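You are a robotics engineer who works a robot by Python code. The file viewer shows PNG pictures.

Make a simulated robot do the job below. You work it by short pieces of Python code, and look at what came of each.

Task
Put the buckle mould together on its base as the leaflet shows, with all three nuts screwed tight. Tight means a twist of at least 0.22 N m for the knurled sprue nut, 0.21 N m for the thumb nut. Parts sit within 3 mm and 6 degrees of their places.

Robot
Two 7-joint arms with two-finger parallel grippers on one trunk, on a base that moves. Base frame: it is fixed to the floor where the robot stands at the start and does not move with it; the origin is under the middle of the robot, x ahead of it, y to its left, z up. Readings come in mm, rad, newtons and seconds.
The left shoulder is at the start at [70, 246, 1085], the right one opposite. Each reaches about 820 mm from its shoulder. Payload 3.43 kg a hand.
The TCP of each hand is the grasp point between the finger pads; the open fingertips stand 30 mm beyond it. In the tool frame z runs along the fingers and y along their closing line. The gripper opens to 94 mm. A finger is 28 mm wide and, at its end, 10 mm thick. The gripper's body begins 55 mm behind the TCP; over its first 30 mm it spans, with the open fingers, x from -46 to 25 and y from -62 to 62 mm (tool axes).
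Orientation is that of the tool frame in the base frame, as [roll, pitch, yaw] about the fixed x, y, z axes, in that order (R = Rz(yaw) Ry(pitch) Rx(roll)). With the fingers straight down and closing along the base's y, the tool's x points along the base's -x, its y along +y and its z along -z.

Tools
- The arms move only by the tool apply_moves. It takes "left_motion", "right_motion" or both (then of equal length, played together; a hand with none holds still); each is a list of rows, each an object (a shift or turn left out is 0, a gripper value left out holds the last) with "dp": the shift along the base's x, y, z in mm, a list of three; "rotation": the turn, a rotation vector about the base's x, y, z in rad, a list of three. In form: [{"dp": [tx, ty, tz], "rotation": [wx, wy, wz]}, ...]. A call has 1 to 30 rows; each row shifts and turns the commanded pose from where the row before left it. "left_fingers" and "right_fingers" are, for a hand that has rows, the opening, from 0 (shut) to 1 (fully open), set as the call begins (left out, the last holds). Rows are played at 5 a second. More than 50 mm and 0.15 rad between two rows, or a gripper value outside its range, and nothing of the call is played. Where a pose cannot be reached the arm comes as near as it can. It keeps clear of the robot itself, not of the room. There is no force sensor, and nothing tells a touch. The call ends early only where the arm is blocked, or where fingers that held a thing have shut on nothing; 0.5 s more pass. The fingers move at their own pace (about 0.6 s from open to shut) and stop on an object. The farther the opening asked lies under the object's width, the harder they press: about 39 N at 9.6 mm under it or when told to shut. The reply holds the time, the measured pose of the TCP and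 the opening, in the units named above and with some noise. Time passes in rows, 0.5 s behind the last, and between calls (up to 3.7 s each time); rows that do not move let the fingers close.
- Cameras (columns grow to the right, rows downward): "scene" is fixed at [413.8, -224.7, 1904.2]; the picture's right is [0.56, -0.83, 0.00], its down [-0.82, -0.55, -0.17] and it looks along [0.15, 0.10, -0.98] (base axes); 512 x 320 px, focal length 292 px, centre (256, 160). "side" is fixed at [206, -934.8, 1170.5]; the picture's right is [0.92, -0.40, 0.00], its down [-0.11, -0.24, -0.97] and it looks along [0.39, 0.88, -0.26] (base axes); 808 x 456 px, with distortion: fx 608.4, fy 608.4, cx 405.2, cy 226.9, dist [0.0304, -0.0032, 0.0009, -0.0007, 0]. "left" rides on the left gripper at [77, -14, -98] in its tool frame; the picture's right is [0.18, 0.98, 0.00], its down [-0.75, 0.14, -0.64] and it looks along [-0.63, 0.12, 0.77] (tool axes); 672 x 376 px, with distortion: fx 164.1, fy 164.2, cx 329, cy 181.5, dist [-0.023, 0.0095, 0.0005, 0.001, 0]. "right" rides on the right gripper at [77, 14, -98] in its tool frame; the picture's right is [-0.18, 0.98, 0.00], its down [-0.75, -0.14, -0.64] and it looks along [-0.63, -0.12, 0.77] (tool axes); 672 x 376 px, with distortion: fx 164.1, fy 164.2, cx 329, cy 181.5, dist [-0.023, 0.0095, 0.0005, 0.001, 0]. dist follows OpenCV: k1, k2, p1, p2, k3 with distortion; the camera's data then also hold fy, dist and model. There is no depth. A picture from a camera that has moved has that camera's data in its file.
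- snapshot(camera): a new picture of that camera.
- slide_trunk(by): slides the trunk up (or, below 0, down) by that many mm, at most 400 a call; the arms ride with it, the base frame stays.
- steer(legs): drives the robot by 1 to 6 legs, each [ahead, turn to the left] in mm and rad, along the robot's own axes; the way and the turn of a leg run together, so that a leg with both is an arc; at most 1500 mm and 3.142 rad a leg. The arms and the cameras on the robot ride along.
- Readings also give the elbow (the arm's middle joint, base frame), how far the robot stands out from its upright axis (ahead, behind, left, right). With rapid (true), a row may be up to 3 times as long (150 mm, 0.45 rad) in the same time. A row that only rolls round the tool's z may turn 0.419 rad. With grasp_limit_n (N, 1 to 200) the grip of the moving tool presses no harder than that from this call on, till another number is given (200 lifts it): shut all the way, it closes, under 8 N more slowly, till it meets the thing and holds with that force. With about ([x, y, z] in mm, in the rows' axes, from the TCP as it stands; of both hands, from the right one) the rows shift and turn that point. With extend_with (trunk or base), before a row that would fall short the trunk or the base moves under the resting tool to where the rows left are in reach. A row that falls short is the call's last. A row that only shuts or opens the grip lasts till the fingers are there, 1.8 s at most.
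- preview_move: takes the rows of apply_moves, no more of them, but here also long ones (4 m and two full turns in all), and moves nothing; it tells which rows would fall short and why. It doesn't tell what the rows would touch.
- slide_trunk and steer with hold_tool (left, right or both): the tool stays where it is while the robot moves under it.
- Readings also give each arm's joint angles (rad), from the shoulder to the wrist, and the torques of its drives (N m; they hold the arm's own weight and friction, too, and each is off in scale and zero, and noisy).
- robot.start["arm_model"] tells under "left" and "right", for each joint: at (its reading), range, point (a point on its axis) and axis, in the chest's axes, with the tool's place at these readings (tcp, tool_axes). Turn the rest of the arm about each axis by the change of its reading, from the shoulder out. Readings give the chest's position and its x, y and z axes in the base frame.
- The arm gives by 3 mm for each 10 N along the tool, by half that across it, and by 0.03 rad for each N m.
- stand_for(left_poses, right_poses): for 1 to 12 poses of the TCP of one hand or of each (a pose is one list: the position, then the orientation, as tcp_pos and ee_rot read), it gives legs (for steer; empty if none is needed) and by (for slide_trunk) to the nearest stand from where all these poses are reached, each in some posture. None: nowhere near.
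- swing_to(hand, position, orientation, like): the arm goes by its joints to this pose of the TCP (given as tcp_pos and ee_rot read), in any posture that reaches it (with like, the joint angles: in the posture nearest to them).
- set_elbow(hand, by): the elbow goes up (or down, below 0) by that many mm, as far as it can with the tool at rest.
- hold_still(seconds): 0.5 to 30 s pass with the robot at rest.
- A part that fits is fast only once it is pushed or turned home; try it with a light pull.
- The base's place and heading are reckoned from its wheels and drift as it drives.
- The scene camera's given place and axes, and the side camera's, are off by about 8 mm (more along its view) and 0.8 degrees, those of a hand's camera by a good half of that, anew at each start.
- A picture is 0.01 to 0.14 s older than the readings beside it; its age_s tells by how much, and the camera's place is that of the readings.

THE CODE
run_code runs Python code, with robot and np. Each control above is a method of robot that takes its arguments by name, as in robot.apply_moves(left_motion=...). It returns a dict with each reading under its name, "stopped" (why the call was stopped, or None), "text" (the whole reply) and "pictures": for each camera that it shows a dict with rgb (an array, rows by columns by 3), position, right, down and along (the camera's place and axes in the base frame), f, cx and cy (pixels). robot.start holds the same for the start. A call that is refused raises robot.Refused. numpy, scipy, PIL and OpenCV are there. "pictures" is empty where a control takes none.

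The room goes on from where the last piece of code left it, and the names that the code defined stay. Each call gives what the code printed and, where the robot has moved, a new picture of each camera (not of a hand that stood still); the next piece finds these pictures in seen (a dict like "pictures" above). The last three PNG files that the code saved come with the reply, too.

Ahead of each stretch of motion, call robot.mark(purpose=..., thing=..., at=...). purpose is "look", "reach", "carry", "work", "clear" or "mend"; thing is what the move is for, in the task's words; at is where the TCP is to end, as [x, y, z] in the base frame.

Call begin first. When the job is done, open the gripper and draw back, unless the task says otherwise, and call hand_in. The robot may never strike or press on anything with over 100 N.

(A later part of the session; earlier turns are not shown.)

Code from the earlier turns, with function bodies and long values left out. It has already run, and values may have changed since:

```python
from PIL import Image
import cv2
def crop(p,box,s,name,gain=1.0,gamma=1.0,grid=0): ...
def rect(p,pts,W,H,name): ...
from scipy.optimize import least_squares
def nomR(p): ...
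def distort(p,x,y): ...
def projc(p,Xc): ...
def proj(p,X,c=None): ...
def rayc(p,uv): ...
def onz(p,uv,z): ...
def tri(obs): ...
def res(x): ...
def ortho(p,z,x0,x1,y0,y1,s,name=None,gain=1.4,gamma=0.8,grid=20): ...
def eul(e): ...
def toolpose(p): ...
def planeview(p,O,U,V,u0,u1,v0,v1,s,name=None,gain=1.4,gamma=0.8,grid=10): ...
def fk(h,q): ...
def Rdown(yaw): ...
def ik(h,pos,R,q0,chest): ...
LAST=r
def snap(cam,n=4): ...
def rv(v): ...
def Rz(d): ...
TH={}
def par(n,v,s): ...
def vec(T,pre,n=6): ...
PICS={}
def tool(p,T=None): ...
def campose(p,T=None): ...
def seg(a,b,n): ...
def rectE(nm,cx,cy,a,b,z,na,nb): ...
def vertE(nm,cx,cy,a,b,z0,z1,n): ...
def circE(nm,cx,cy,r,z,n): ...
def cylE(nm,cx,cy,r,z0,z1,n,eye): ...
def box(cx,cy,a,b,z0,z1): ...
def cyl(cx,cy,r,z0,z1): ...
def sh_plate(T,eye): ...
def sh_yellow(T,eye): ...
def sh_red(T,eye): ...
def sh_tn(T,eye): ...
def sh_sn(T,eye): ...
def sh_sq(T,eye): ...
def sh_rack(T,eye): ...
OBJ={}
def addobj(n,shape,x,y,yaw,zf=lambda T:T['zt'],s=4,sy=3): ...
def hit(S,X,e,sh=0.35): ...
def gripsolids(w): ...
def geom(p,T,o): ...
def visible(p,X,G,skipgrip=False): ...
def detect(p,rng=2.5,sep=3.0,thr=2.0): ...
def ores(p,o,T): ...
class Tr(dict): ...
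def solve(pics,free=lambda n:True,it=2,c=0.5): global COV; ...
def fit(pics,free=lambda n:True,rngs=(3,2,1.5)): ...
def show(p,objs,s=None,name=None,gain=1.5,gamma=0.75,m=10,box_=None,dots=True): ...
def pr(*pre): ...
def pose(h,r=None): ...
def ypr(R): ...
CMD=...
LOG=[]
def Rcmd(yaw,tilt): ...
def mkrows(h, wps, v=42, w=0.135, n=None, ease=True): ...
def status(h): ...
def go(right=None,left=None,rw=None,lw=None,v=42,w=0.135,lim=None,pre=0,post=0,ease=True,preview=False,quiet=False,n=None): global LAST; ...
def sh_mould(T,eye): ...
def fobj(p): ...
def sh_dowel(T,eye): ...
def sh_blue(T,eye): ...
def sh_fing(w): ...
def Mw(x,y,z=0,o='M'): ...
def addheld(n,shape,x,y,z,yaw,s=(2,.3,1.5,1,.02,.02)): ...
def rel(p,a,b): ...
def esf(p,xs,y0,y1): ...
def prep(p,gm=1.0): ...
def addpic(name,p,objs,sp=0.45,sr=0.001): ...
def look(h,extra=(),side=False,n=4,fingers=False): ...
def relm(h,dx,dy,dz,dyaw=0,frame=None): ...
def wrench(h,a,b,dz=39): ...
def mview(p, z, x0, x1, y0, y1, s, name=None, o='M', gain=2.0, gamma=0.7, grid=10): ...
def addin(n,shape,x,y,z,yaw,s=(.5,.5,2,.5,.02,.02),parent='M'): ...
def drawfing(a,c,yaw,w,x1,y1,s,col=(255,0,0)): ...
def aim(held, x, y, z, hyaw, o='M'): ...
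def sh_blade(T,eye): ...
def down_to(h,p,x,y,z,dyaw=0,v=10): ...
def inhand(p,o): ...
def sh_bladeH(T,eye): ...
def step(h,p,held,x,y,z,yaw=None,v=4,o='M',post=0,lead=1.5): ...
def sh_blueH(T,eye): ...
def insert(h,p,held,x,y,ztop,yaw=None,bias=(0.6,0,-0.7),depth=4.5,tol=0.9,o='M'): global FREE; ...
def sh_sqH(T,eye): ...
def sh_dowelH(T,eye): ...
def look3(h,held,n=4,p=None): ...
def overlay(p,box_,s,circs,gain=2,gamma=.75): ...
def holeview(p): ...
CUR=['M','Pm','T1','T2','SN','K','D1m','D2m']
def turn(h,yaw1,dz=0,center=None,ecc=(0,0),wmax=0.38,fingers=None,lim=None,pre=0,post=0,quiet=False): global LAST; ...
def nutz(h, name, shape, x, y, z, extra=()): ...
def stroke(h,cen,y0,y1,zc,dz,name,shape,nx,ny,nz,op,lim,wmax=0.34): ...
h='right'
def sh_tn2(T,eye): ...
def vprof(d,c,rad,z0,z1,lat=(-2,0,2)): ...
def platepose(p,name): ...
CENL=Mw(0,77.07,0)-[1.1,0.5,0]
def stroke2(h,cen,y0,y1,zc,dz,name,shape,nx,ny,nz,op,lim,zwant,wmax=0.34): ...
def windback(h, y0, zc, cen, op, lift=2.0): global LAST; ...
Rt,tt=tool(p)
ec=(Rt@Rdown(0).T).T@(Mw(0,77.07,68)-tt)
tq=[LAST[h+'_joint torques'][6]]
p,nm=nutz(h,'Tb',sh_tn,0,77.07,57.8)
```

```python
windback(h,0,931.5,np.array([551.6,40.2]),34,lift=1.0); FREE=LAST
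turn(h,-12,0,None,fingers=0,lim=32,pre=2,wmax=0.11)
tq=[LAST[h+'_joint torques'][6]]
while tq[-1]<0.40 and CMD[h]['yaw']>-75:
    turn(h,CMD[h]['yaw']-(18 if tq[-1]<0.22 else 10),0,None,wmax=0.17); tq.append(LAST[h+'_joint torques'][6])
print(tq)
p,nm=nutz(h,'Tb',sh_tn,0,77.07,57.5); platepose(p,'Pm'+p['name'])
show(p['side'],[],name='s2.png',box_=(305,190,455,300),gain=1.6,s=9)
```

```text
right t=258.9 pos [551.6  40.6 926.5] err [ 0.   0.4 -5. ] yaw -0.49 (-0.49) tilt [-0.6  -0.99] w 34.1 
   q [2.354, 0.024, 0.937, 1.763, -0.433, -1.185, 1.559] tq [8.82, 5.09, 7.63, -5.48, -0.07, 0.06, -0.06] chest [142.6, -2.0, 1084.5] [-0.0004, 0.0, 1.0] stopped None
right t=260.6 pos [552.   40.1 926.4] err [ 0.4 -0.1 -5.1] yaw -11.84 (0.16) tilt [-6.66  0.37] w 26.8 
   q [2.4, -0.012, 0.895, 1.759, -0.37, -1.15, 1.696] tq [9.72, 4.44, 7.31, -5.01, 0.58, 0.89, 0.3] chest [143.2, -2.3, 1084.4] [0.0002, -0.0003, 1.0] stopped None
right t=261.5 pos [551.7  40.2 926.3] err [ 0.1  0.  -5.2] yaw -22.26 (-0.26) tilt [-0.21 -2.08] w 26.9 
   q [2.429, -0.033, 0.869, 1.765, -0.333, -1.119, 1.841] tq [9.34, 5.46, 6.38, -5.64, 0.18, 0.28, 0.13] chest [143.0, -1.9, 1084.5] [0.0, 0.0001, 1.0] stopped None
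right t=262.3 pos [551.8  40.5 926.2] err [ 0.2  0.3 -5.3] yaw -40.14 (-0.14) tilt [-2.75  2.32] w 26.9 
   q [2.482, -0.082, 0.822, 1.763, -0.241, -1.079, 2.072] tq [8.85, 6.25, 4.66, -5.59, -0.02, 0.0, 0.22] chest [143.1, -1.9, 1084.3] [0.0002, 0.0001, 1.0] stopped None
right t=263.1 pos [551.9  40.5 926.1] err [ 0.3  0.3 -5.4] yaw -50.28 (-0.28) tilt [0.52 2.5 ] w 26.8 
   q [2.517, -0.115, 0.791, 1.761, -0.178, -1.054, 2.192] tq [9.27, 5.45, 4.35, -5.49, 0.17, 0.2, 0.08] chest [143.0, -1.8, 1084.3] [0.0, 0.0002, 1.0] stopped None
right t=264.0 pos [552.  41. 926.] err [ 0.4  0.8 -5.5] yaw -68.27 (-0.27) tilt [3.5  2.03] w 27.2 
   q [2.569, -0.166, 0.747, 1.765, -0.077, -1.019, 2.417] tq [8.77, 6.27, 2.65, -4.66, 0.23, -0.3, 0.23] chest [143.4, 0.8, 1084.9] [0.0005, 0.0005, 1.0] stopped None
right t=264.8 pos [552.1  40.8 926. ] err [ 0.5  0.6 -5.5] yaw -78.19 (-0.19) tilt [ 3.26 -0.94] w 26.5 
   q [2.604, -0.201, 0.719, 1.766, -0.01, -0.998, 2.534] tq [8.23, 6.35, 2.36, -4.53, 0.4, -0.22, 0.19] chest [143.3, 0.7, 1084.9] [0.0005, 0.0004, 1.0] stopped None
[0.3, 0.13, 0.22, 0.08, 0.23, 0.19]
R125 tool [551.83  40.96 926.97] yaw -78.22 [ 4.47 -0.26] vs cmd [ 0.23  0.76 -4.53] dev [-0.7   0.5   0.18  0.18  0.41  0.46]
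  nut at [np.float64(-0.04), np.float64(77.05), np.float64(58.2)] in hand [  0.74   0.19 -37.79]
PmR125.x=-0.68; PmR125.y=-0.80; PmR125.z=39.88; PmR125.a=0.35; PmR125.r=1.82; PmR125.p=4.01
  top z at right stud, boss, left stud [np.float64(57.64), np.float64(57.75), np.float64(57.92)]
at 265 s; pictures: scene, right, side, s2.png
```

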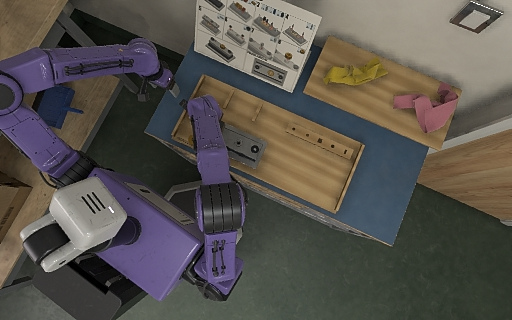

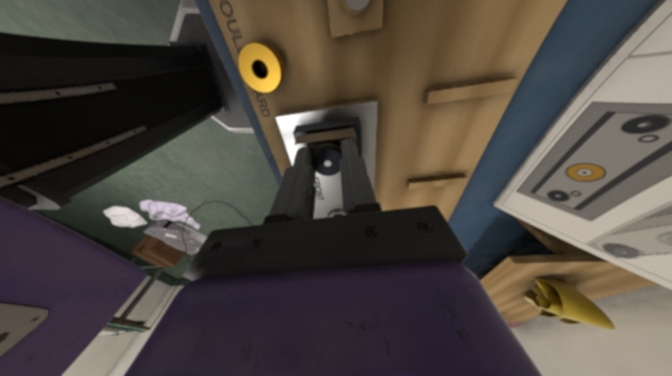

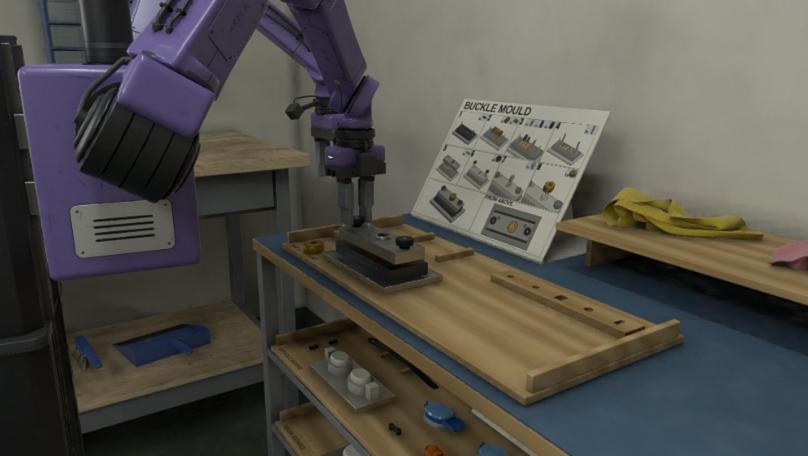

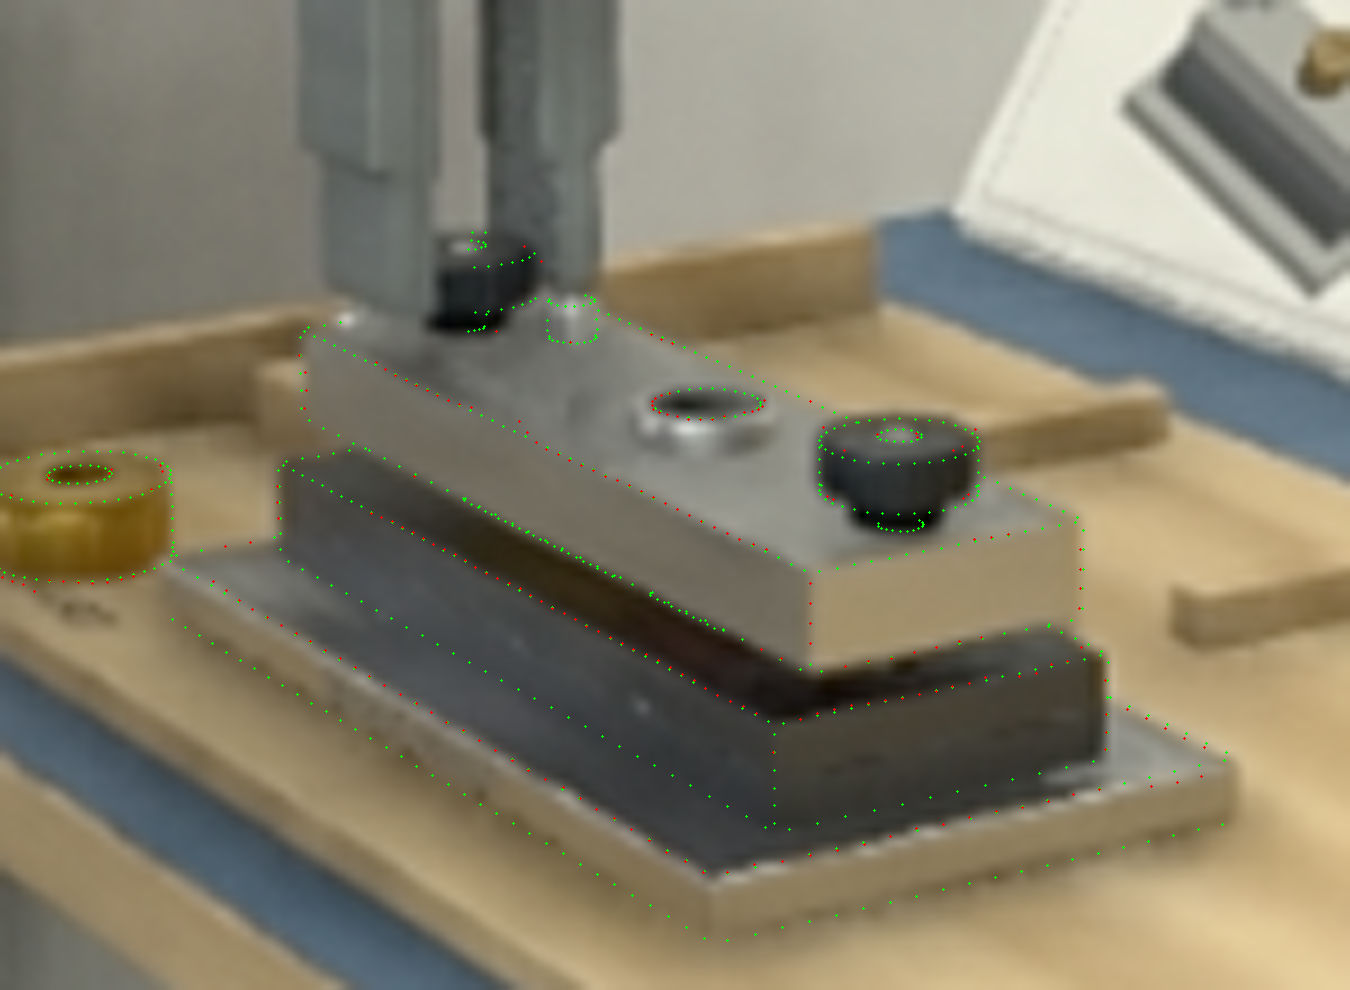

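```python
windback(h,-15,931.5,np.array([551.7,40.0]),34,lift=0.0); FREE=LAST
turn(h,-19,0,None,fingers=0,lim=200,pre=2,wmax=0.11)
tq=[LAST[h+'_joint torques'][6]]
for i in range(7):
    turn(h,CMD[h]['yaw']-4,0,None,wmax=0.17); tq.append(LAST[h+'_joint torques'][6])
    if tq[-1]>0.45: break
print(tq)
p,nm=nutz(h,'Tb',sh_tn,0,77.07,57.5); platepose(p,'Pm'+p['name'])
a=show(p,[],name='s3.png',box_=(290,120,370,190),gain=2.2,s=13,dots=False)
```

```text
right t=266.5 pos [551.8  40.4 927. ] err [ 0.1  0.4 -4.5] yaw -15.39 (-0.39) tilt [3.3 2.2] w 33.8 
   q [2.403, -0.012, 0.89, 1.761, -0.361, -1.14, 1.747] tq [9.16, 5.12, 7.19, -5.04, 0.03, -0.01, -0.06] chest [143.2, 0.4, 1084.9] [0.0003, 0.0001, 1.0] stopped None
right t=267.7 pos [551.5  40.1 927. ] err [-0.2  0.1 -4.5] yaw -19.11 (-0.11) tilt [0.75 3.97] w 26.8 
   q [2.419, -0.024, 0.876, 1.761, -0.34, -1.127, 1.792] tq [9.55, 5.15, 6.65, -5.94, 0.37, 0.62, 0.32] chest [142.9, 0.3, 1084.9] [0.0, 0.0, 1.0] stopped None
right t=268.3 pos [551.7  40.1 927. ] err [ 0.   0.1 -4.5] yaw -22.89 (0.11) tilt [0.09 4.3 ] w 26.8 
   q [2.433, -0.037, 0.862, 1.761, -0.318, -1.117, 1.84] tq [9.64, 5.31, 5.73, -5.44, 0.39, 0.52, 0.36] chest [142.9, 0.5, 1084.9] [0.0, 0.0002, 1.0] stopped None
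right t=268.9 pos [551.5  40.1 926.9] err [-0.2  0.1 -4.6] yaw -27.08 (-0.08) tilt [0.86 5.18] w 26.9 
   q [2.449, -0.051, 0.85, 1.761, -0.293, -1.105, 1.888] tq [9.64, 5.01, 5.29, -5.34, 0.29, 0.46, 0.29] chest [142.9, 0.4, 1084.9] [0.0, 0.0001, 1.0] stopped None
right t=269.5 pos [551.7  40.  926.9] err [ 0.   0.  -4.6] yaw -31.26 (-0.26) tilt [1.57 3.73] w 26.8 
   q [2.45, -0.056, 0.845, 1.759, -0.288, -1.101, 1.957] tq [9.33, 5.16, 5.62, -5.51, 0.3, 0.41, 0.14] chest [143.9, -0.1, 1086.9] [0.0001, 0.0, 1.0] stopped None
right t=270.2 pos [551.7  40.  926.9] err [ 0.   0.  -4.6] yaw -35.44 (-0.44) tilt [0.79 5.58] w 26.6 
   q [2.466, -0.068, 0.831, 1.759, -0.264, -1.087, 2.004] tq [8.55, 4.73, 4.68, -5.23, 0.21, 0.28, 0.13] chest [143.6, 0.0, 1086.9] [-0.0003, 0.0, 1.0] stopped None
right t=270.7 pos [551.7  40.  926.8] err [ 0.   0.  -4.7] yaw -39.11 (-0.11) tilt [1.14 5.52] w 26.6 
   q [2.48, -0.08, 0.82, 1.761, -0.241, -1.079, 2.049] tq [8.99, 5.56, 5.01, -5.67, 0.33, 0.37, 0.25] chest [143.9, 0.0, 1086.8] [0.0, 0.0001, 1.0] stopped None
right t=271.3 pos [551.7  40.  926.8] err [ 0.   0.  -4.7] yaw -42.95 (0.05) tilt [2.24 4.74] w 26.6 
   q [2.492, -0.094, 0.808, 1.761, -0.216, -1.068, 2.094] tq [9.18, 5.71, 4.45, -6.05, 0.37, 0.48, 0.36] chest [143.8, 0.0, 1086.8] [0.0, 0.0001, 1.0] stopped None
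right t=271.9 pos [551.6  40.  926.8] err [-0.1  0.  -4.7] yaw -46.90 (0.10) tilt [-1.04  2.58] w 26.6 
   q [2.506, -0.106, 0.796, 1.761, -0.192, -1.056, 2.142] tq [9.19, 5.81, 4.29, -5.64, 0.33, 0.42, 0.32] chest [143.7, 0.0, 1086.8] [-0.0001, 0.0001, 1.0] stopped None
[0.32, 0.36, 0.29, 0.14, 0.13, 0.25, 0.36, 0.32]
R126 tool [552.32  40.26 927.  ] yaw -46.82 [0.83 3.6 ] vs cmd [ 0.62  0.26 -4.5 ] dev [ 0.18 -0.05 -0.23  0.22  0.    1.96]
  nut at [np.float64(-0.12), np.float64(77.09), np.float64(57.48)] in hand [ -0.01  -0.03 -38.26]
PmR126.x=-0.56; PmR126.y=-0.43; PmR126.z=39.80; PmR126.a=0.39; PmR126.r=1.28; PmR126.p=4.22
  top z at right stud, boss, left stud [np.float64(57.6), np.float64(57.69), np.float64(57.8)]
at 272 s; pictures: scene, right, side, s3.png
```

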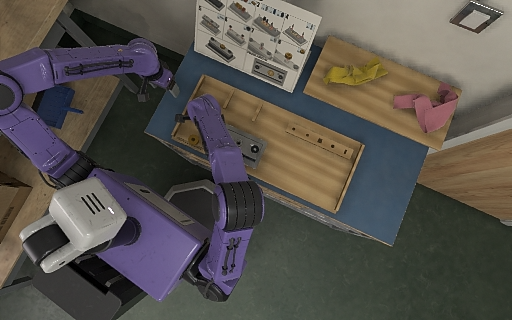

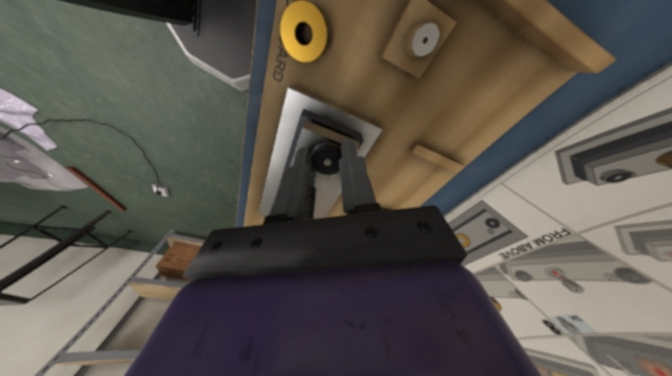

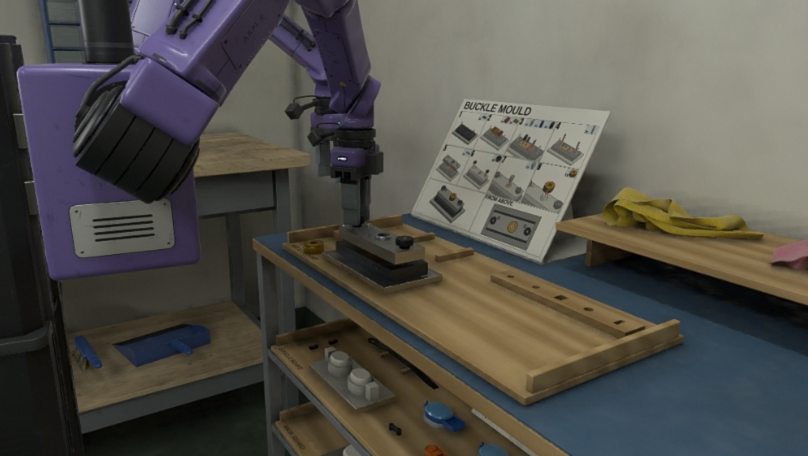

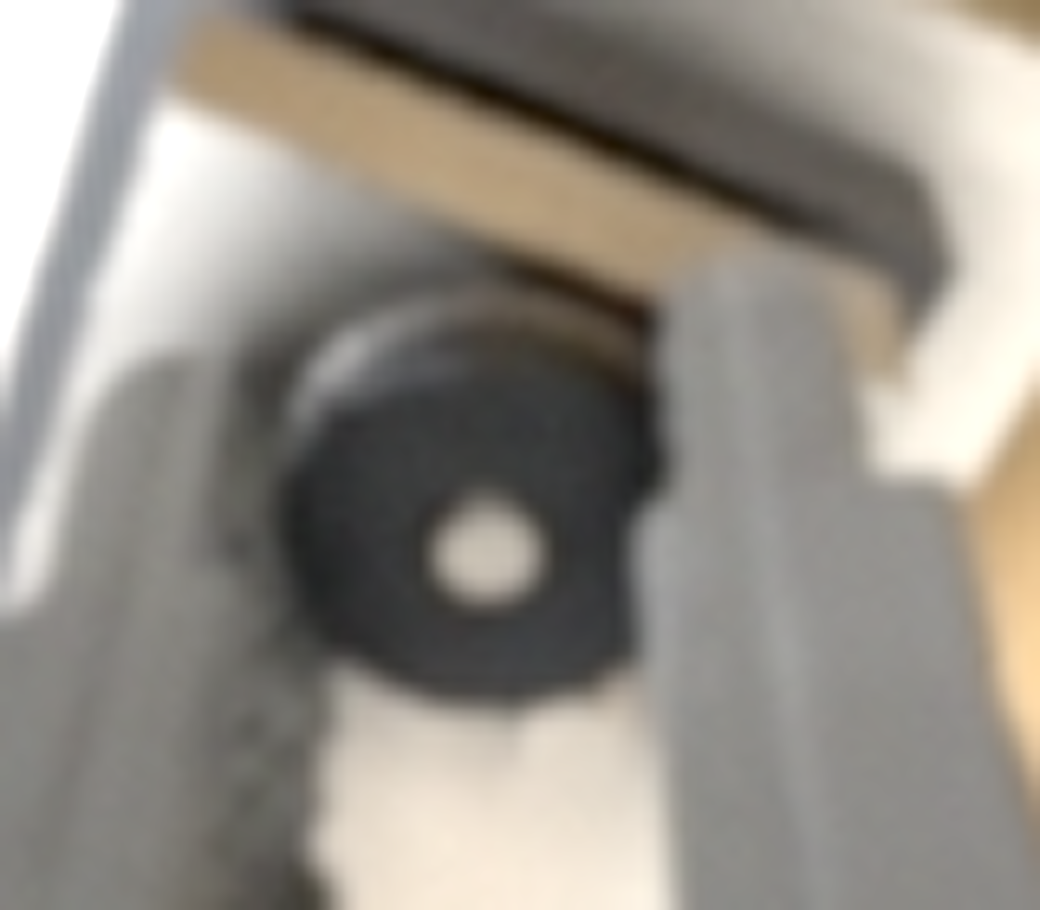

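```python
pr('sn_','SN.')
par('bu_r',9.6,1.5); par('bu_top',33.5,3); par('ho_h',20,3); par('ho_a',40,5); par('ho_b',40,5)
def sh_bush(T,eye):
    return circE('t',0,0,T['bu_r'],T['bu_top'],28)+cylE('s',0,0,T['bu_r'],T['ho_h'],T['bu_top'],4,eye),[cyl(0,0,T['bu_r'],T['ho_h'],T['bu_top'])]
ims=[]
for k in ['R111','R115','R117','R126','R102','R101','L82','D0']:
    q=PICS[k]; uv=proj(q,np.array([[569,147,860.]]))[0]; print(k,uv)
    x,y=int(uv[0]),int(uv[1]); x=min(max(x,45),q['img'].shape[1]-45); y=max(y,45)
    ims.append(crop(q,(x-45,y-45,x+45,y+45),4.5,None,1.4,.8))
Image.fromarray(np.vstack([np.hstack(ims[i:i+4]) for i in range(0,len(ims),4)])).save('s1.png')
```

```text
sn_r=18.51; sn_h=17.45; sn_hr=6.43; SN.x=489.58; SN.y=101.59; SN.a=-0.00
R111 [235.67  72.39]
R115 [224.15  74.61]
R117 [222.27  73.93]
R126 [421.9  39.9]
R102 [542.64 163.24]
R101 [639.04  77.76]
L82 [237.92  93.71]
D0 [346.5  225.82]
at 272 s; pictures: s1.png
```

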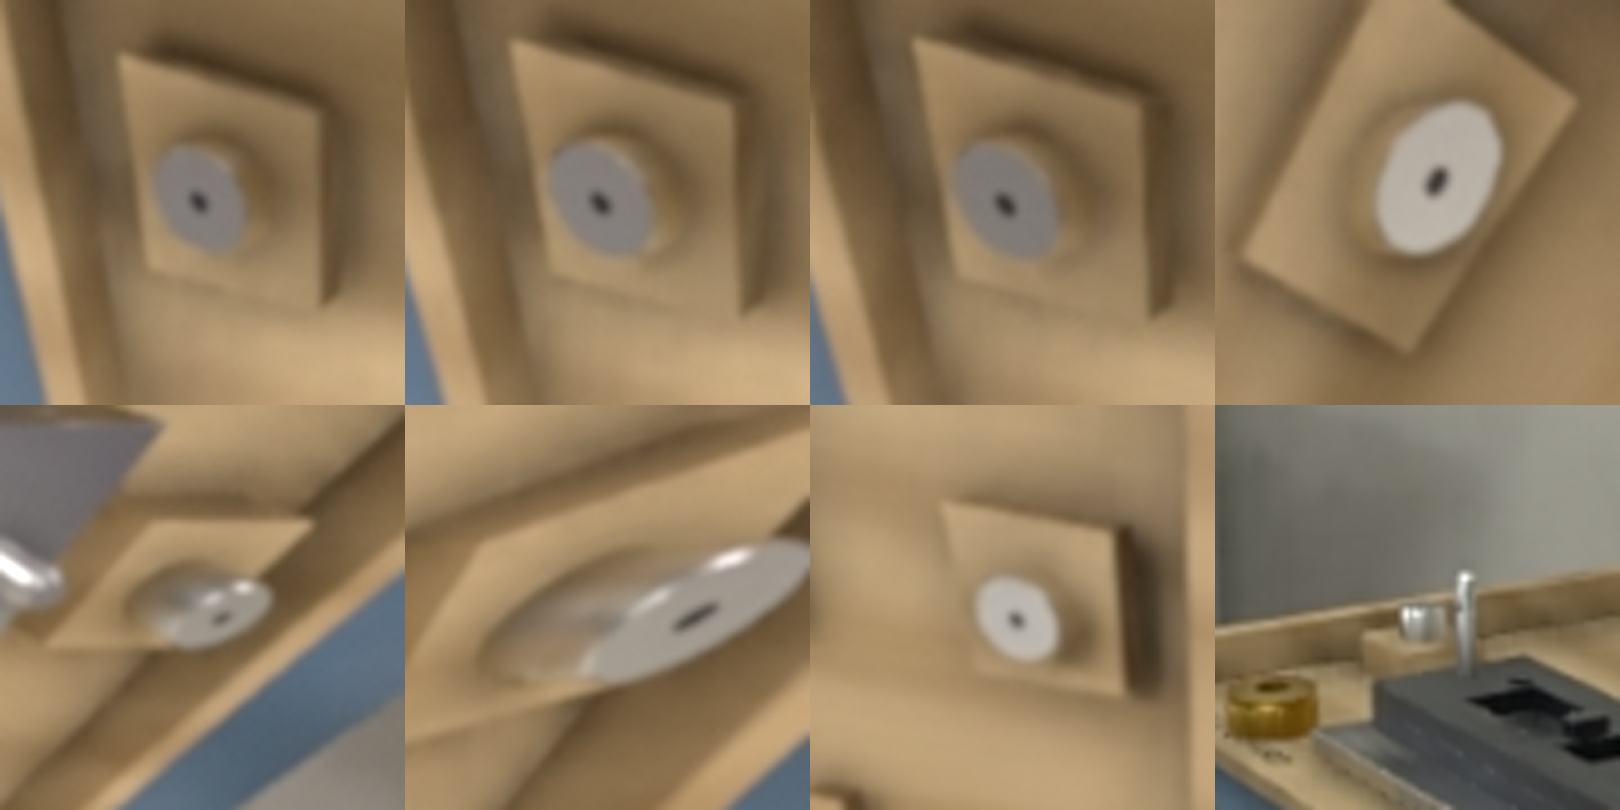

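```python
ob={'R111':(233.7,71.4),'R115':(221.8,73.6),'R126':(424.6,39.7),'R102':(545.8,164.6),'L82':(237.3,95.3),'R101':(582+696/4.5-405/4.5-.5,32+(617-405)/4.5-.5)}
def trip(ob,x0):
    r=least_squares(lambda X:np.concatenate([proj(PICS[k],X[None])[0]-ob[k] for k in ob]),np.array(x0,float)); return r.x,r.fun
X,rs=trip(ob,(569,147,865)); print(X,X[2]-TH['zt'],rs)
c1,_=trip({'R111':(190+120/4.5-.5,27+54/4.5-.5),'R126':(376+(1578-1215)/4.5-.5,101/4.5-.5)},(590,130,851))
c2,r2=trip({'R111':(190+321/4.5-.5,27+110/4.5-.5),'R126':(376+(1578-1215)/4.5-.5,101/4.5-.5),'R102':(497+48/4.5-.5,118+(645-405)/4.5-.5)},(590,130,851)); print(c2,r2)
TH['bu_top']=X[2]-TH['zt']; TH['ho_h']=c2[2]-TH['zt']
addobj('BU',sh_bush,X[0],X[1],0,s=1,sy=.001)
def sh_holder(T,eye): return rectE('t',0,0,T['ho_a'],T['ho_b'],T['ho_h'],10,10),[box(0,0,T['ho_a'],T['ho_b'],0,T['ho_h'])]
addobj('HO',sh_holder,X[0],X[1],9.5,s=2,sy=2)
d=Rz(-9.5)@(c2-X); TH['ho_a']=2*abs(d[0]); TH['ho_b']=2*abs(d[1])
ks=['R111','R115','R117','R126','R102','R101','L82','D0']
for k in ks:
    if 'BU' not in PICS[k]['objs']: PICS[k]['objs']+=['BU','HO']
fit([PICS[k] for k in ks],lambda n:n.startswith(('BU.','HO.','bu_','ho_')),(2,1.5,1.5)); pr('BU.','HO.','bu_','ho_')
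ims=[]
for k in ks:
    q=PICS[k]; uv=proj(q,np.array([[569,147,860.]]))[0]
    x,y=int(uv[0]),int(uv[1]); x=min(max(x,45),q['img'].shape[1]-45); y=max(y,45)
    ims.append(show(q,[],box_=(x-45,y-45,x+45,y+45),s=4.5))
Image.fromarray(np.vstack([np.hstack(ims[i:i+4]) for i in range(0,len(ims),4)])).save('s1.png')
```

```text
[569.61 147.6  863.07] 31.84561389892349 [-0.06  0.42 -0.16  0.41  0.33 -0.23 -0.54  0.59  0.03 -0.17 -0.09  0.03]
[589.27 165.25 822.55] [-26.23 -12.59 -20.54  12.54   6.19  -8.85]
bu_r=9.52; bu_top=31.03; ho_h=17.49; ho_a=53.82; ho_b=40.11; BU.x=570.11; BU.y=147.66; BU.a=-0.00; HO.x=568.53; HO.y=147.14; HO.a=9.40
at 272 s; pictures: s1.png
```

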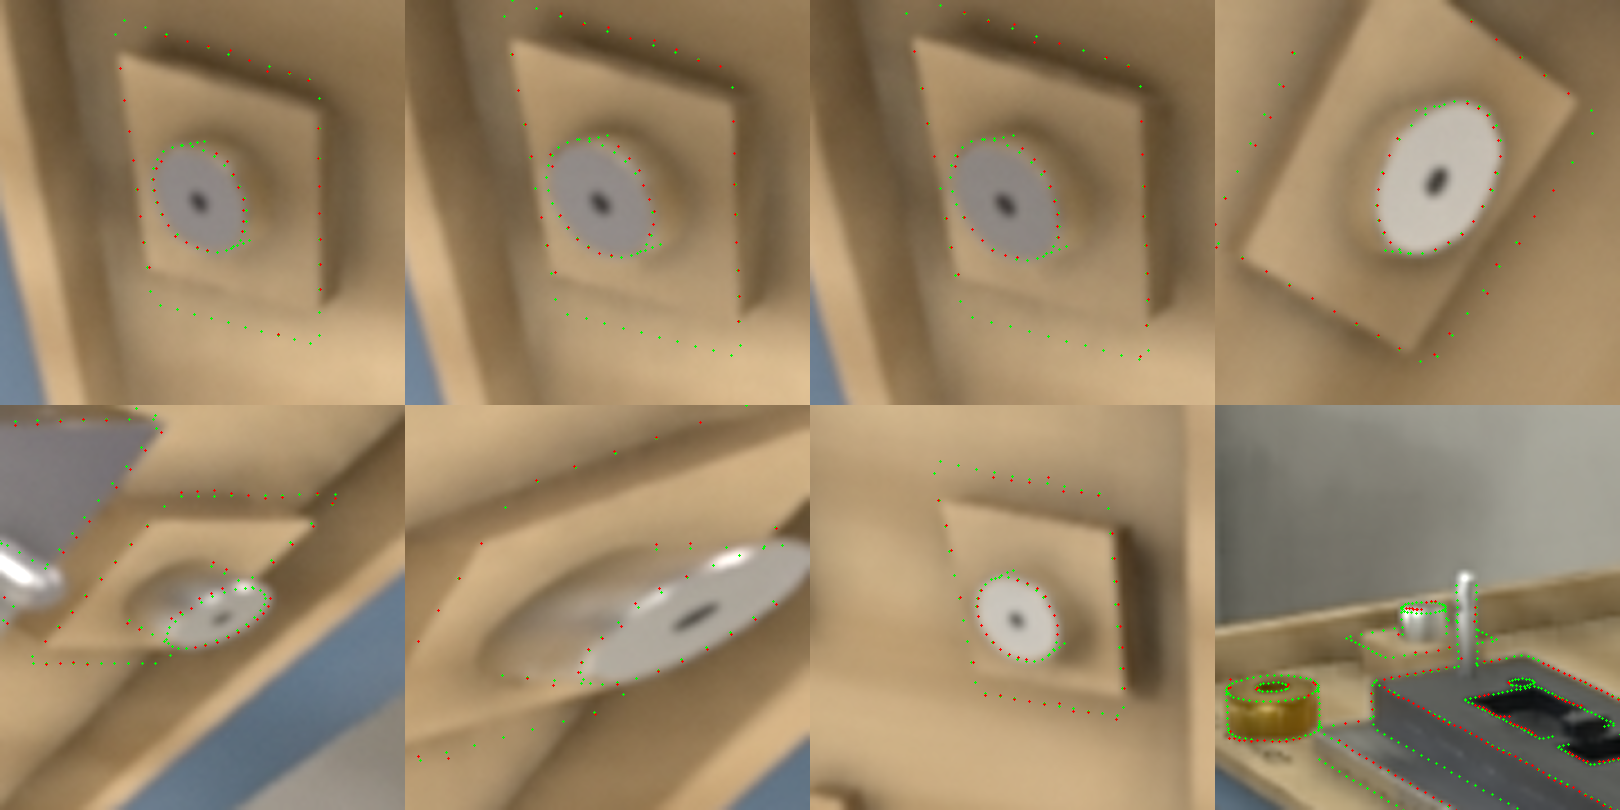

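```python
TH['ho_a']=40.1; TH['HO.x']=TH['BU.x']
fit([PICS[k] for k in ks],lambda n:n.startswith(('BU.','HO.','bu_','ho_')),(2,1.5,1.5)); pr('BU.','HO.','bu_','ho_')
# refit plate as it now lies
for k in 'xyzarp': TH['Pm.'+k]=np.mean([TH[f'Pm{n}.{k}'] for n in ('R125','R126')])
par('bo_z',17.9,4); par('bo_r',5.2,1.5)
_shp=sh_plate
def sh_plate2(T,eye):
    E,S=_shp(T,eye); return E+circE('o_q',0,T['tp_cy'],T['bo_r'],T['bo_z']+.01,20),S
ims=[]
for k in ['R101','R104','R106','R99']:
    q=PICS[k]; o='Pm'+k; R,t=OBJ[o]['pose'](TH); uv=proj(q,(t+R@[0,TH['tp_cy'],20])[None])[0]; x,y=int(uv[0]),int(uv[1])
    a=crop(q,(x-25,y-25,x+25,y+25),8,None,1.3,.8)
    for zz,rr,col in ((17.9,5.2,(255,0,0)),(24.07,9.9,(0,255,0)),(24.07,14,(0,0,255)),(17.9,9.9,(255,255,0))):
        for u,v in proj(q,circE('',0,TH['tp_cy'],rr,zz,24)[0][1]@R.T+t): cv2.circle(a,(int((u-x+25.5)*8),int((v-y+25.5)*8)),1,col,-1)
    ims.append(a)
Image.fromarray(np.hstack(ims)).save('s1.png')
a=snap('side',6); crop(a,(480,160,580,260),10,'s2.png',1.2,1.0)
```

```text
bu_r=9.52; bu_top=31.04; ho_h=17.24; ho_a=40.42; ho_b=40.10; BU.x=570.10; BU.y=147.66; BU.a=-0.00; HO.x=569.70; HO.y=147.44; HO.a=9.47
at 272 s; pictures: s1.png, s2.png
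```

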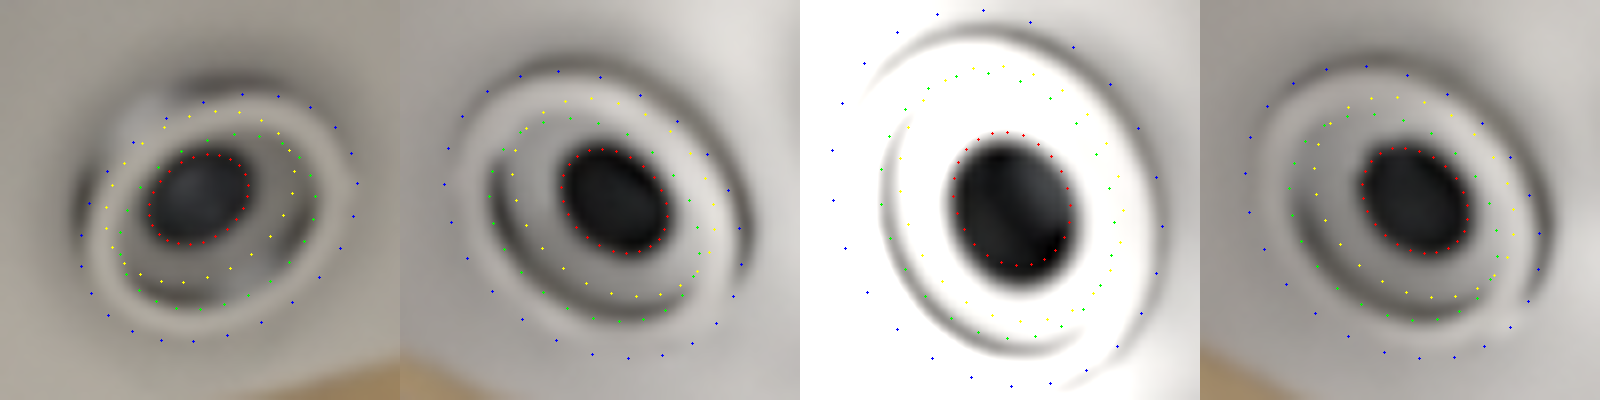

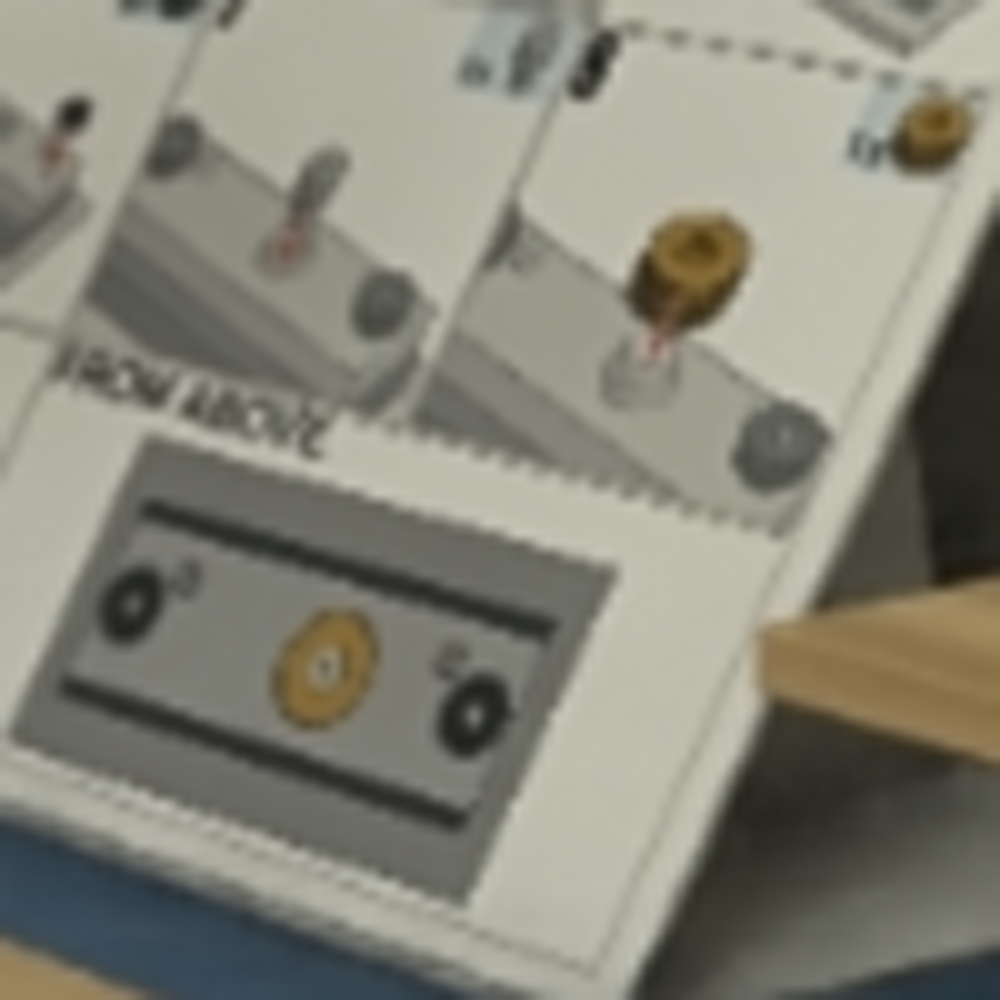

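```python
pr('f_','fi','fg')
addin('T2m',sh_tn,0,77.07,57.6,0,s=(.2,.2,1,.01,.002,.002)); CUR+= [o for o in ('T2m','BU','HO') if o not in CUR]
robot.mark(purpose='reach', thing='first thumb nut', at=[577.8,-111.7,926.5])
c=CMD[h]['p']
go(right=[(c[0],c[1],953,-44),(565,-36,962,20),(577.2,-112.3,950,82),(577.2,-112.3,940,88)],rw=38,pre=1)
p=look(h,[],False,3); print(inhand(p,'T1m'))
```

```text
f_d=0.39; f_x=13.08; f_xn=14.31; f_z=29.72
right t=276.6 pos [ 577.2 -112.7  936.1] err [ 0.  -0.4 -3.9] yaw 87.52 (-0.48) tilt [ 4.93 -1.81] w 37.8 
   q [2.138, 0.661, 1.087, 2.0, -0.752, -1.545, 0.108] tq [9.77, -0.56, 10.97, -2.7, -0.05, 0.08, 0.01] chest [142.8, 0.5, 1085.6] [0.0003, -0.0001, 1.0] stopped None
R127 tool [ 578.3  -112.26  935.52] yaw 87.45 [ 3.93 -1.76] vs cmd [ 1.1   0.04 -4.48] dev [ 0.53  0.43 -0.28  0.24 -0.56 -0.89]
(array([  0.31,   0.64, -46.69]), np.float64(-77.9304190606148), array([0., 0.]))
at 277 s; pictures: scene, right, side
```

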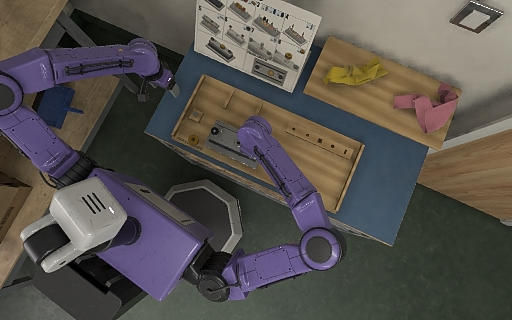

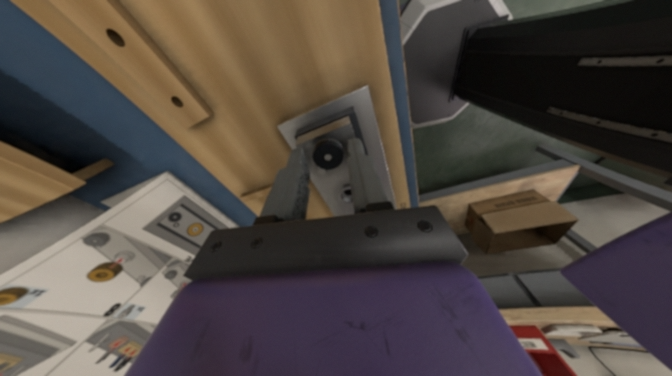

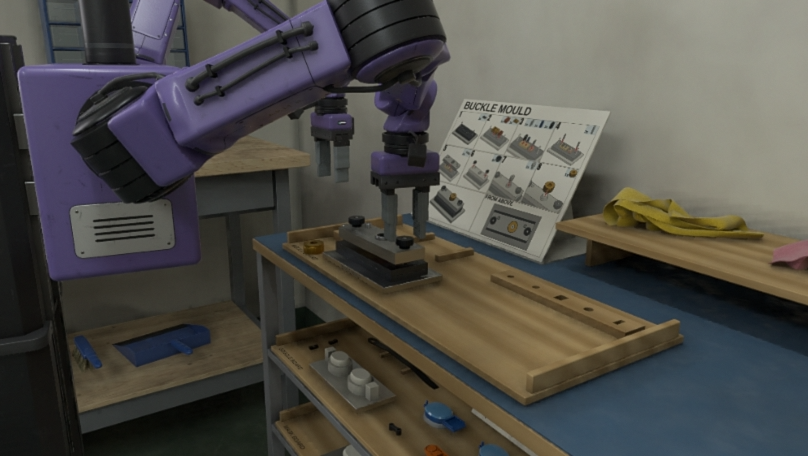

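```python
c1=Mw(0,-77.07,0)
down_to(h,p,c1[0],c1[1],926.3,v=5)
robot.mark(purpose='work', thing='first thumb nut', at=[577.8,-111.7,926.3])
turn(h,76,0,None,fingers=0,lim=200,pre=2,wmax=0.11)
tq=[LAST[h+'_joint torques'][6]]
for i in range(7):
    turn(h,CMD[h]['yaw']-6,0,None,wmax=0.17); tq.append(LAST[h+'_joint torques'][6])
    if tq[-1]>0.45 or sum(t>0.3 for t in tq)>=3: break
print(tq)
p,nm=nutz(h,'Ta',sh_tn,0,-77.07,57.5); platepose(p,'Pm'+p['name'])
show(p['side'],[],name='s2.png',box_=(305,190,455,300),gain=1.6,s=9)
```

```text
right t=277.7 pos [ 577.1 -111.1  926.2] err [ 0.44  0.67 -4.58] yaw 87.30 (-0.70) tilt [ 2.97 -0.73] w 37.8 
   q [2.122, 0.656, 1.077, 2.004, -0.78, -1.52, 0.112] tq [9.59, -0.44, 11.07, -2.52, -0.06, 0.06, -0.07] chest [142.7, 0.6, 1085.6] [0.0001, 0.0, 1.0] stopped None
right t=279.2 pos [ 577.5 -111.1  926.1] err [ 0.84  0.67 -4.68] yaw 75.38 (-0.62) tilt [ 3.93 -4.74] w 26.7 
   q [2.15, 0.642, 1.047, 2.004, -0.773, -1.492, 0.3] tq [9.95, -0.8, 10.4, -2.7, 0.24, 0.14, 0.08] chest [142.7, 0.7, 1086.0] [0.0001, 0.0001, 1.0] stopped None
right t=279.7 pos [ 577.5 -111.1  926.1] err [ 0.84  0.67 -4.68] yaw 69.59 (-0.41) tilt [ 2.61 -1.6 ] w 26.7 
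   q [2.173, 0.634, 1.025, 2.005, -0.766, -1.471, 0.387] tq [9.64, -1.11, 10.3, -1.98, 0.72, 0.38, 0.17] chest [143.2, 0.6, 1086.0] [0.0006, 0.0, 1.0] stopped None
right t=280.4 pos [ 577.6 -111.2  926.1] err [ 0.94  0.57 -4.68] yaw 63.52 (-0.48) tilt [ 1.98 -5.  ] w 26.7 
   q [2.196, 0.621, 0.998, 2.005, -0.757, -1.447, 0.48] tq [9.66, -0.96, 10.22, -1.93, 0.58, 0.31, 0.08] chest [143.2, 0.6, 1086.0] [0.0006, 0.0, 1.0] stopped None
right t=281.0 pos [ 577.7 -111.4  925.7] err [ 1.04  0.37 -5.08] yaw 57.39 (-0.61) tilt [-1.94 -3.03] w 26.7 
   q [2.208, 0.614, 0.99, 2.004, -0.747, -1.443, 0.579] tq [9.52, -1.17, 9.91, -1.75, 0.71, 0.29, 0.11] chest [144.6, -0.4, 1084.3] [0.0007, 0.0, 1.0] stopped None
right t=281.6 pos [ 577.7 -111.5  925.7] err [ 1.04  0.27 -5.08] yaw 51.37 (-0.63) tilt [-1.62 -2.03] w 26.7 
   q [2.231, 0.602, 0.965, 2.004, -0.737, -1.421, 0.667] tq [9.7, -1.3, 10.09, -2.1, 0.67, 0.29, 0.12] chest [144.7, -0.5, 1084.3] [0.0007, -0.0001, 1.0] stopped None
right t=282.4 pos [ 577.8 -111.5  925.6] err [ 1.14  0.27 -5.18] yaw 45.53 (-0.47) tilt [-1.1  -2.55] w 26.7 
   q [2.255, 0.588, 0.941, 2.004, -0.726, -1.398, 0.752] tq [9.32, -0.83, 9.76, -2.18, 0.71, 0.3, 0.15] chest [144.6, -0.5, 1084.3] [0.0007, -0.0001, 1.0] stopped None
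right t=283.0 pos [ 577.8 -111.5  925.6] err [ 1.14  0.27 -5.18] yaw 39.40 (-0.60) tilt [-1.65 -5.23] w 26.7 
   q [2.253, 0.585, 0.935, 2.005, -0.731, -1.391, 0.859] tq [9.57, -1.3, 9.75, -2.04, 0.77, 0.24, 0.18] chest [145.2, -0.7, 1086.1] [0.0007, -0.0002, 1.0] stopped None
right t=283.6 pos [ 577.8 -111.6  925.6] err [ 1.14  0.17 -5.18] yaw 33.55 (-0.45) tilt [-1.06 -6.71] w 26.7 
   q [2.276, 0.571, 0.911, 2.005, -0.721, -1.368, 0.941] tq [9.42, -0.82, 9.0, -2.2, 0.62, 0.32, 0.16] chest [145.1, -0.7, 1086.0] [0.0007, -0.0002, 1.0] stopped None
[0.08, 0.17, 0.08, 0.11, 0.12, 0.15, 0.18, 0.16]
R128 tool [ 578.05 -111.04  925.92] yaw 33.62 [-1.36 -4.14] vs cmd [ 1.39  0.73 -4.87] dev [-0.4   0.18 -0.27 -0.22  1.42  1.71]
  nut at [np.float64(0.06), np.float64(-77.05), np.float64(57.49)] in hand [ -0.66  -0.29 -37.2 ]
PmR128.x=-0.75; PmR128.y=-0.47; PmR128.z=39.33; PmR128.a=0.14; PmR128.r=-3.87; PmR128.p=3.63
  top z at right stud, boss, left stud [np.float64(57.53), np.float64(57.28), np.float64(56.93)]
at 284 s; pictures: scene, right, side, s2.png
```

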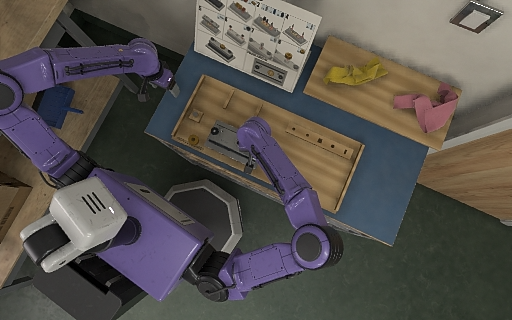

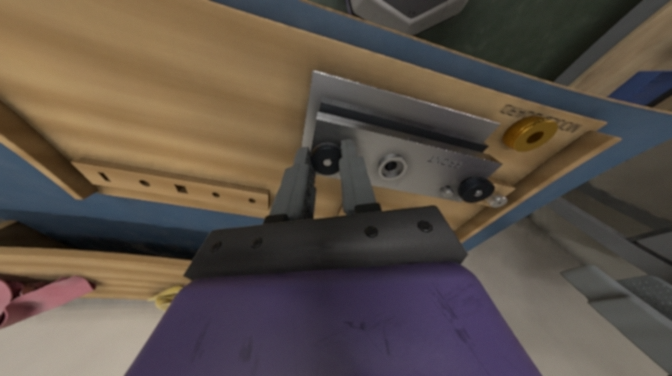

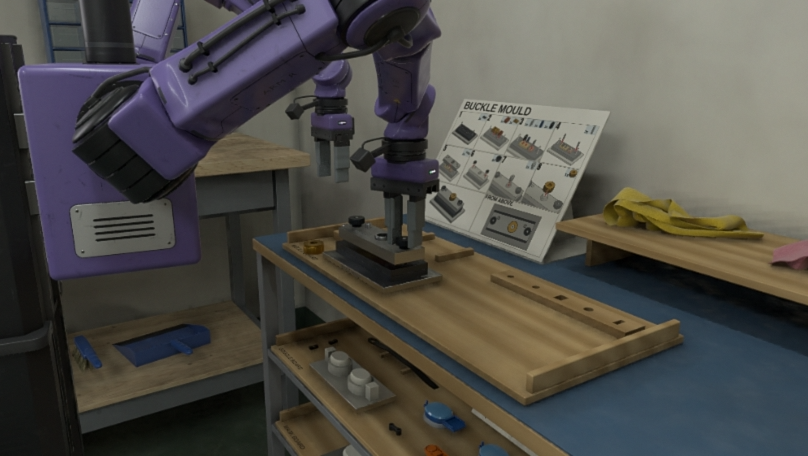

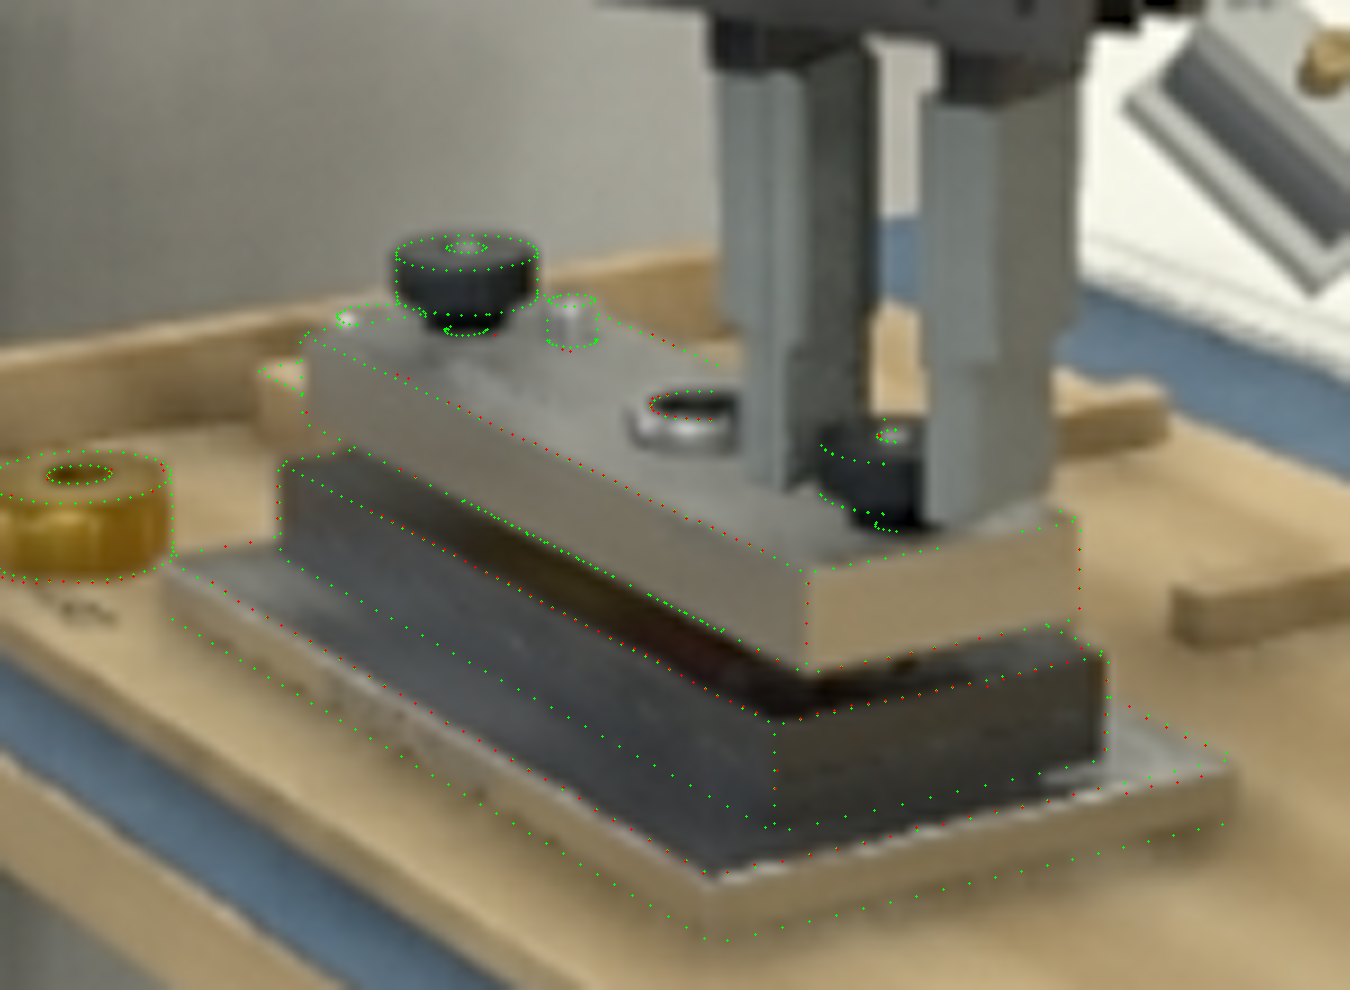

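```python
windback(h,95,CMD[h]['p'][2]+1.3,CMD[h]['p'][:2]+[0,-0.3],34,lift=1.3); FREE=LAST
turn(h,55,0,None,fingers=0,lim=200,pre=2,wmax=0.15)
tq=[LAST[h+'_joint torques'][6]]
for i in range(8):
    turn(h,CMD[h]['yaw']-(14 if max(tq)<0.25 else 7),0,None,wmax=0.13); tq.append(LAST[h+'_joint torques'][6])
    if tq[-1]>0.45 or sum(t>0.3 for t in tq)>=3: break
print(tq)
p,nm=nutz(h,'Ta',sh_tn,0,-77.07,57.5); platepose(p,'Pm'+p['name'])
show(p['side'],[],name='s2.png',box_=(305,190,455,300),gain=1.6,s=9)
```

```text
right t=285.3 pos [ 577.2 -111.9  927.5] err [ 0.54  0.17 -4.58] yaw 94.63 (-0.37) tilt [-0.21  2.58] w 34.0 
   q [2.093, 0.667, 1.112, 1.998, -0.78, -1.557, 0.003] tq [9.68, -0.05, 11.65, -3.03, 0.12, 0.06, -0.02] chest [143.4, -1.0, 1085.1] [0.0, 0.0001, 1.0] stopped None
right t=287.8 pos [ 577.5 -112.   927.4] err [ 0.84  0.07 -4.68] yaw 54.64 (-0.36) tilt [4.53 1.19] w 26.6 
   q [2.22, 0.611, 0.979, 2.0, -0.735, -1.435, 0.614] tq [10.16, -0.35, 10.22, -3.58, 0.07, 0.27, 0.2] chest [142.6, -0.4, 1083.9] [0.0001, -0.0001, 1.0] stopped None
right t=288.6 pos [ 577.3 -112.2  927.3] err [ 0.64 -0.13 -4.78] yaw 40.77 (-0.23) tilt [ 3.71 -3.4 ] w 26.6 
   q [2.262, 0.585, 0.932, 2.004, -0.721, -1.389, 0.826] tq [9.62, -0.81, 10.22, -3.2, 0.6, 0.79, 0.32] chest [142.9, -1.8, 1084.6] [0.0003, -0.0003, 1.0] stopped None
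right t=289.3 pos [ 577.1 -112.4  927.3] err [ 0.44 -0.33 -4.78] yaw 33.90 (-0.10) tilt [ 2.85 -5.31] w 26.6 
   q [2.29, 0.571, 0.902, 2.007, -0.709, -1.36, 0.923] tq [9.63, -0.37, 9.05, -3.26, 0.62, 0.29, 0.34] chest [142.9, -1.3, 1084.6] [0.0003, 0.0002, 1.0] stopped None
right t=289.9 pos [ 576.8 -112.4  926.2] err [ 0.14 -0.33 -5.88] yaw 27.19 (0.19) tilt [-0.05 -3.4 ] w 26.6 
   q [2.3, 0.564, 0.892, 2.009, -0.707, -1.351, 1.038] tq [9.42, -0.72, 8.94, -2.36, 0.82, 0.47, 0.36] chest [143.0, -1.5, 1084.9] [0.0004, 0.0, 1.0] stopped None
[0.2, 0.32, 0.34, 0.36]
R129 tool [ 577.42 -111.76  927.57] yaw 27.13 [-0.14 -3.08] vs cmd [ 0.76  0.31 -4.51] dev [ 0.15  0.21  0.28  0.1   1.25 -0.02]
  nut at [np.float64(0.11), np.float64(-77.11), np.float64(57.69)] in hand [  0.3   -0.13 -38.66]
PmR129.x=-0.76; PmR129.y=-0.47; PmR129.z=39.19; PmR129.a=0.04; PmR129.r=-4.00; PmR129.p=6.06
  top z at right stud, boss, left stud [np.float64(57.4), np.float64(57.14), np.float64(56.78)]
at 290 s; pictures: scene, right, side, s2.png
```

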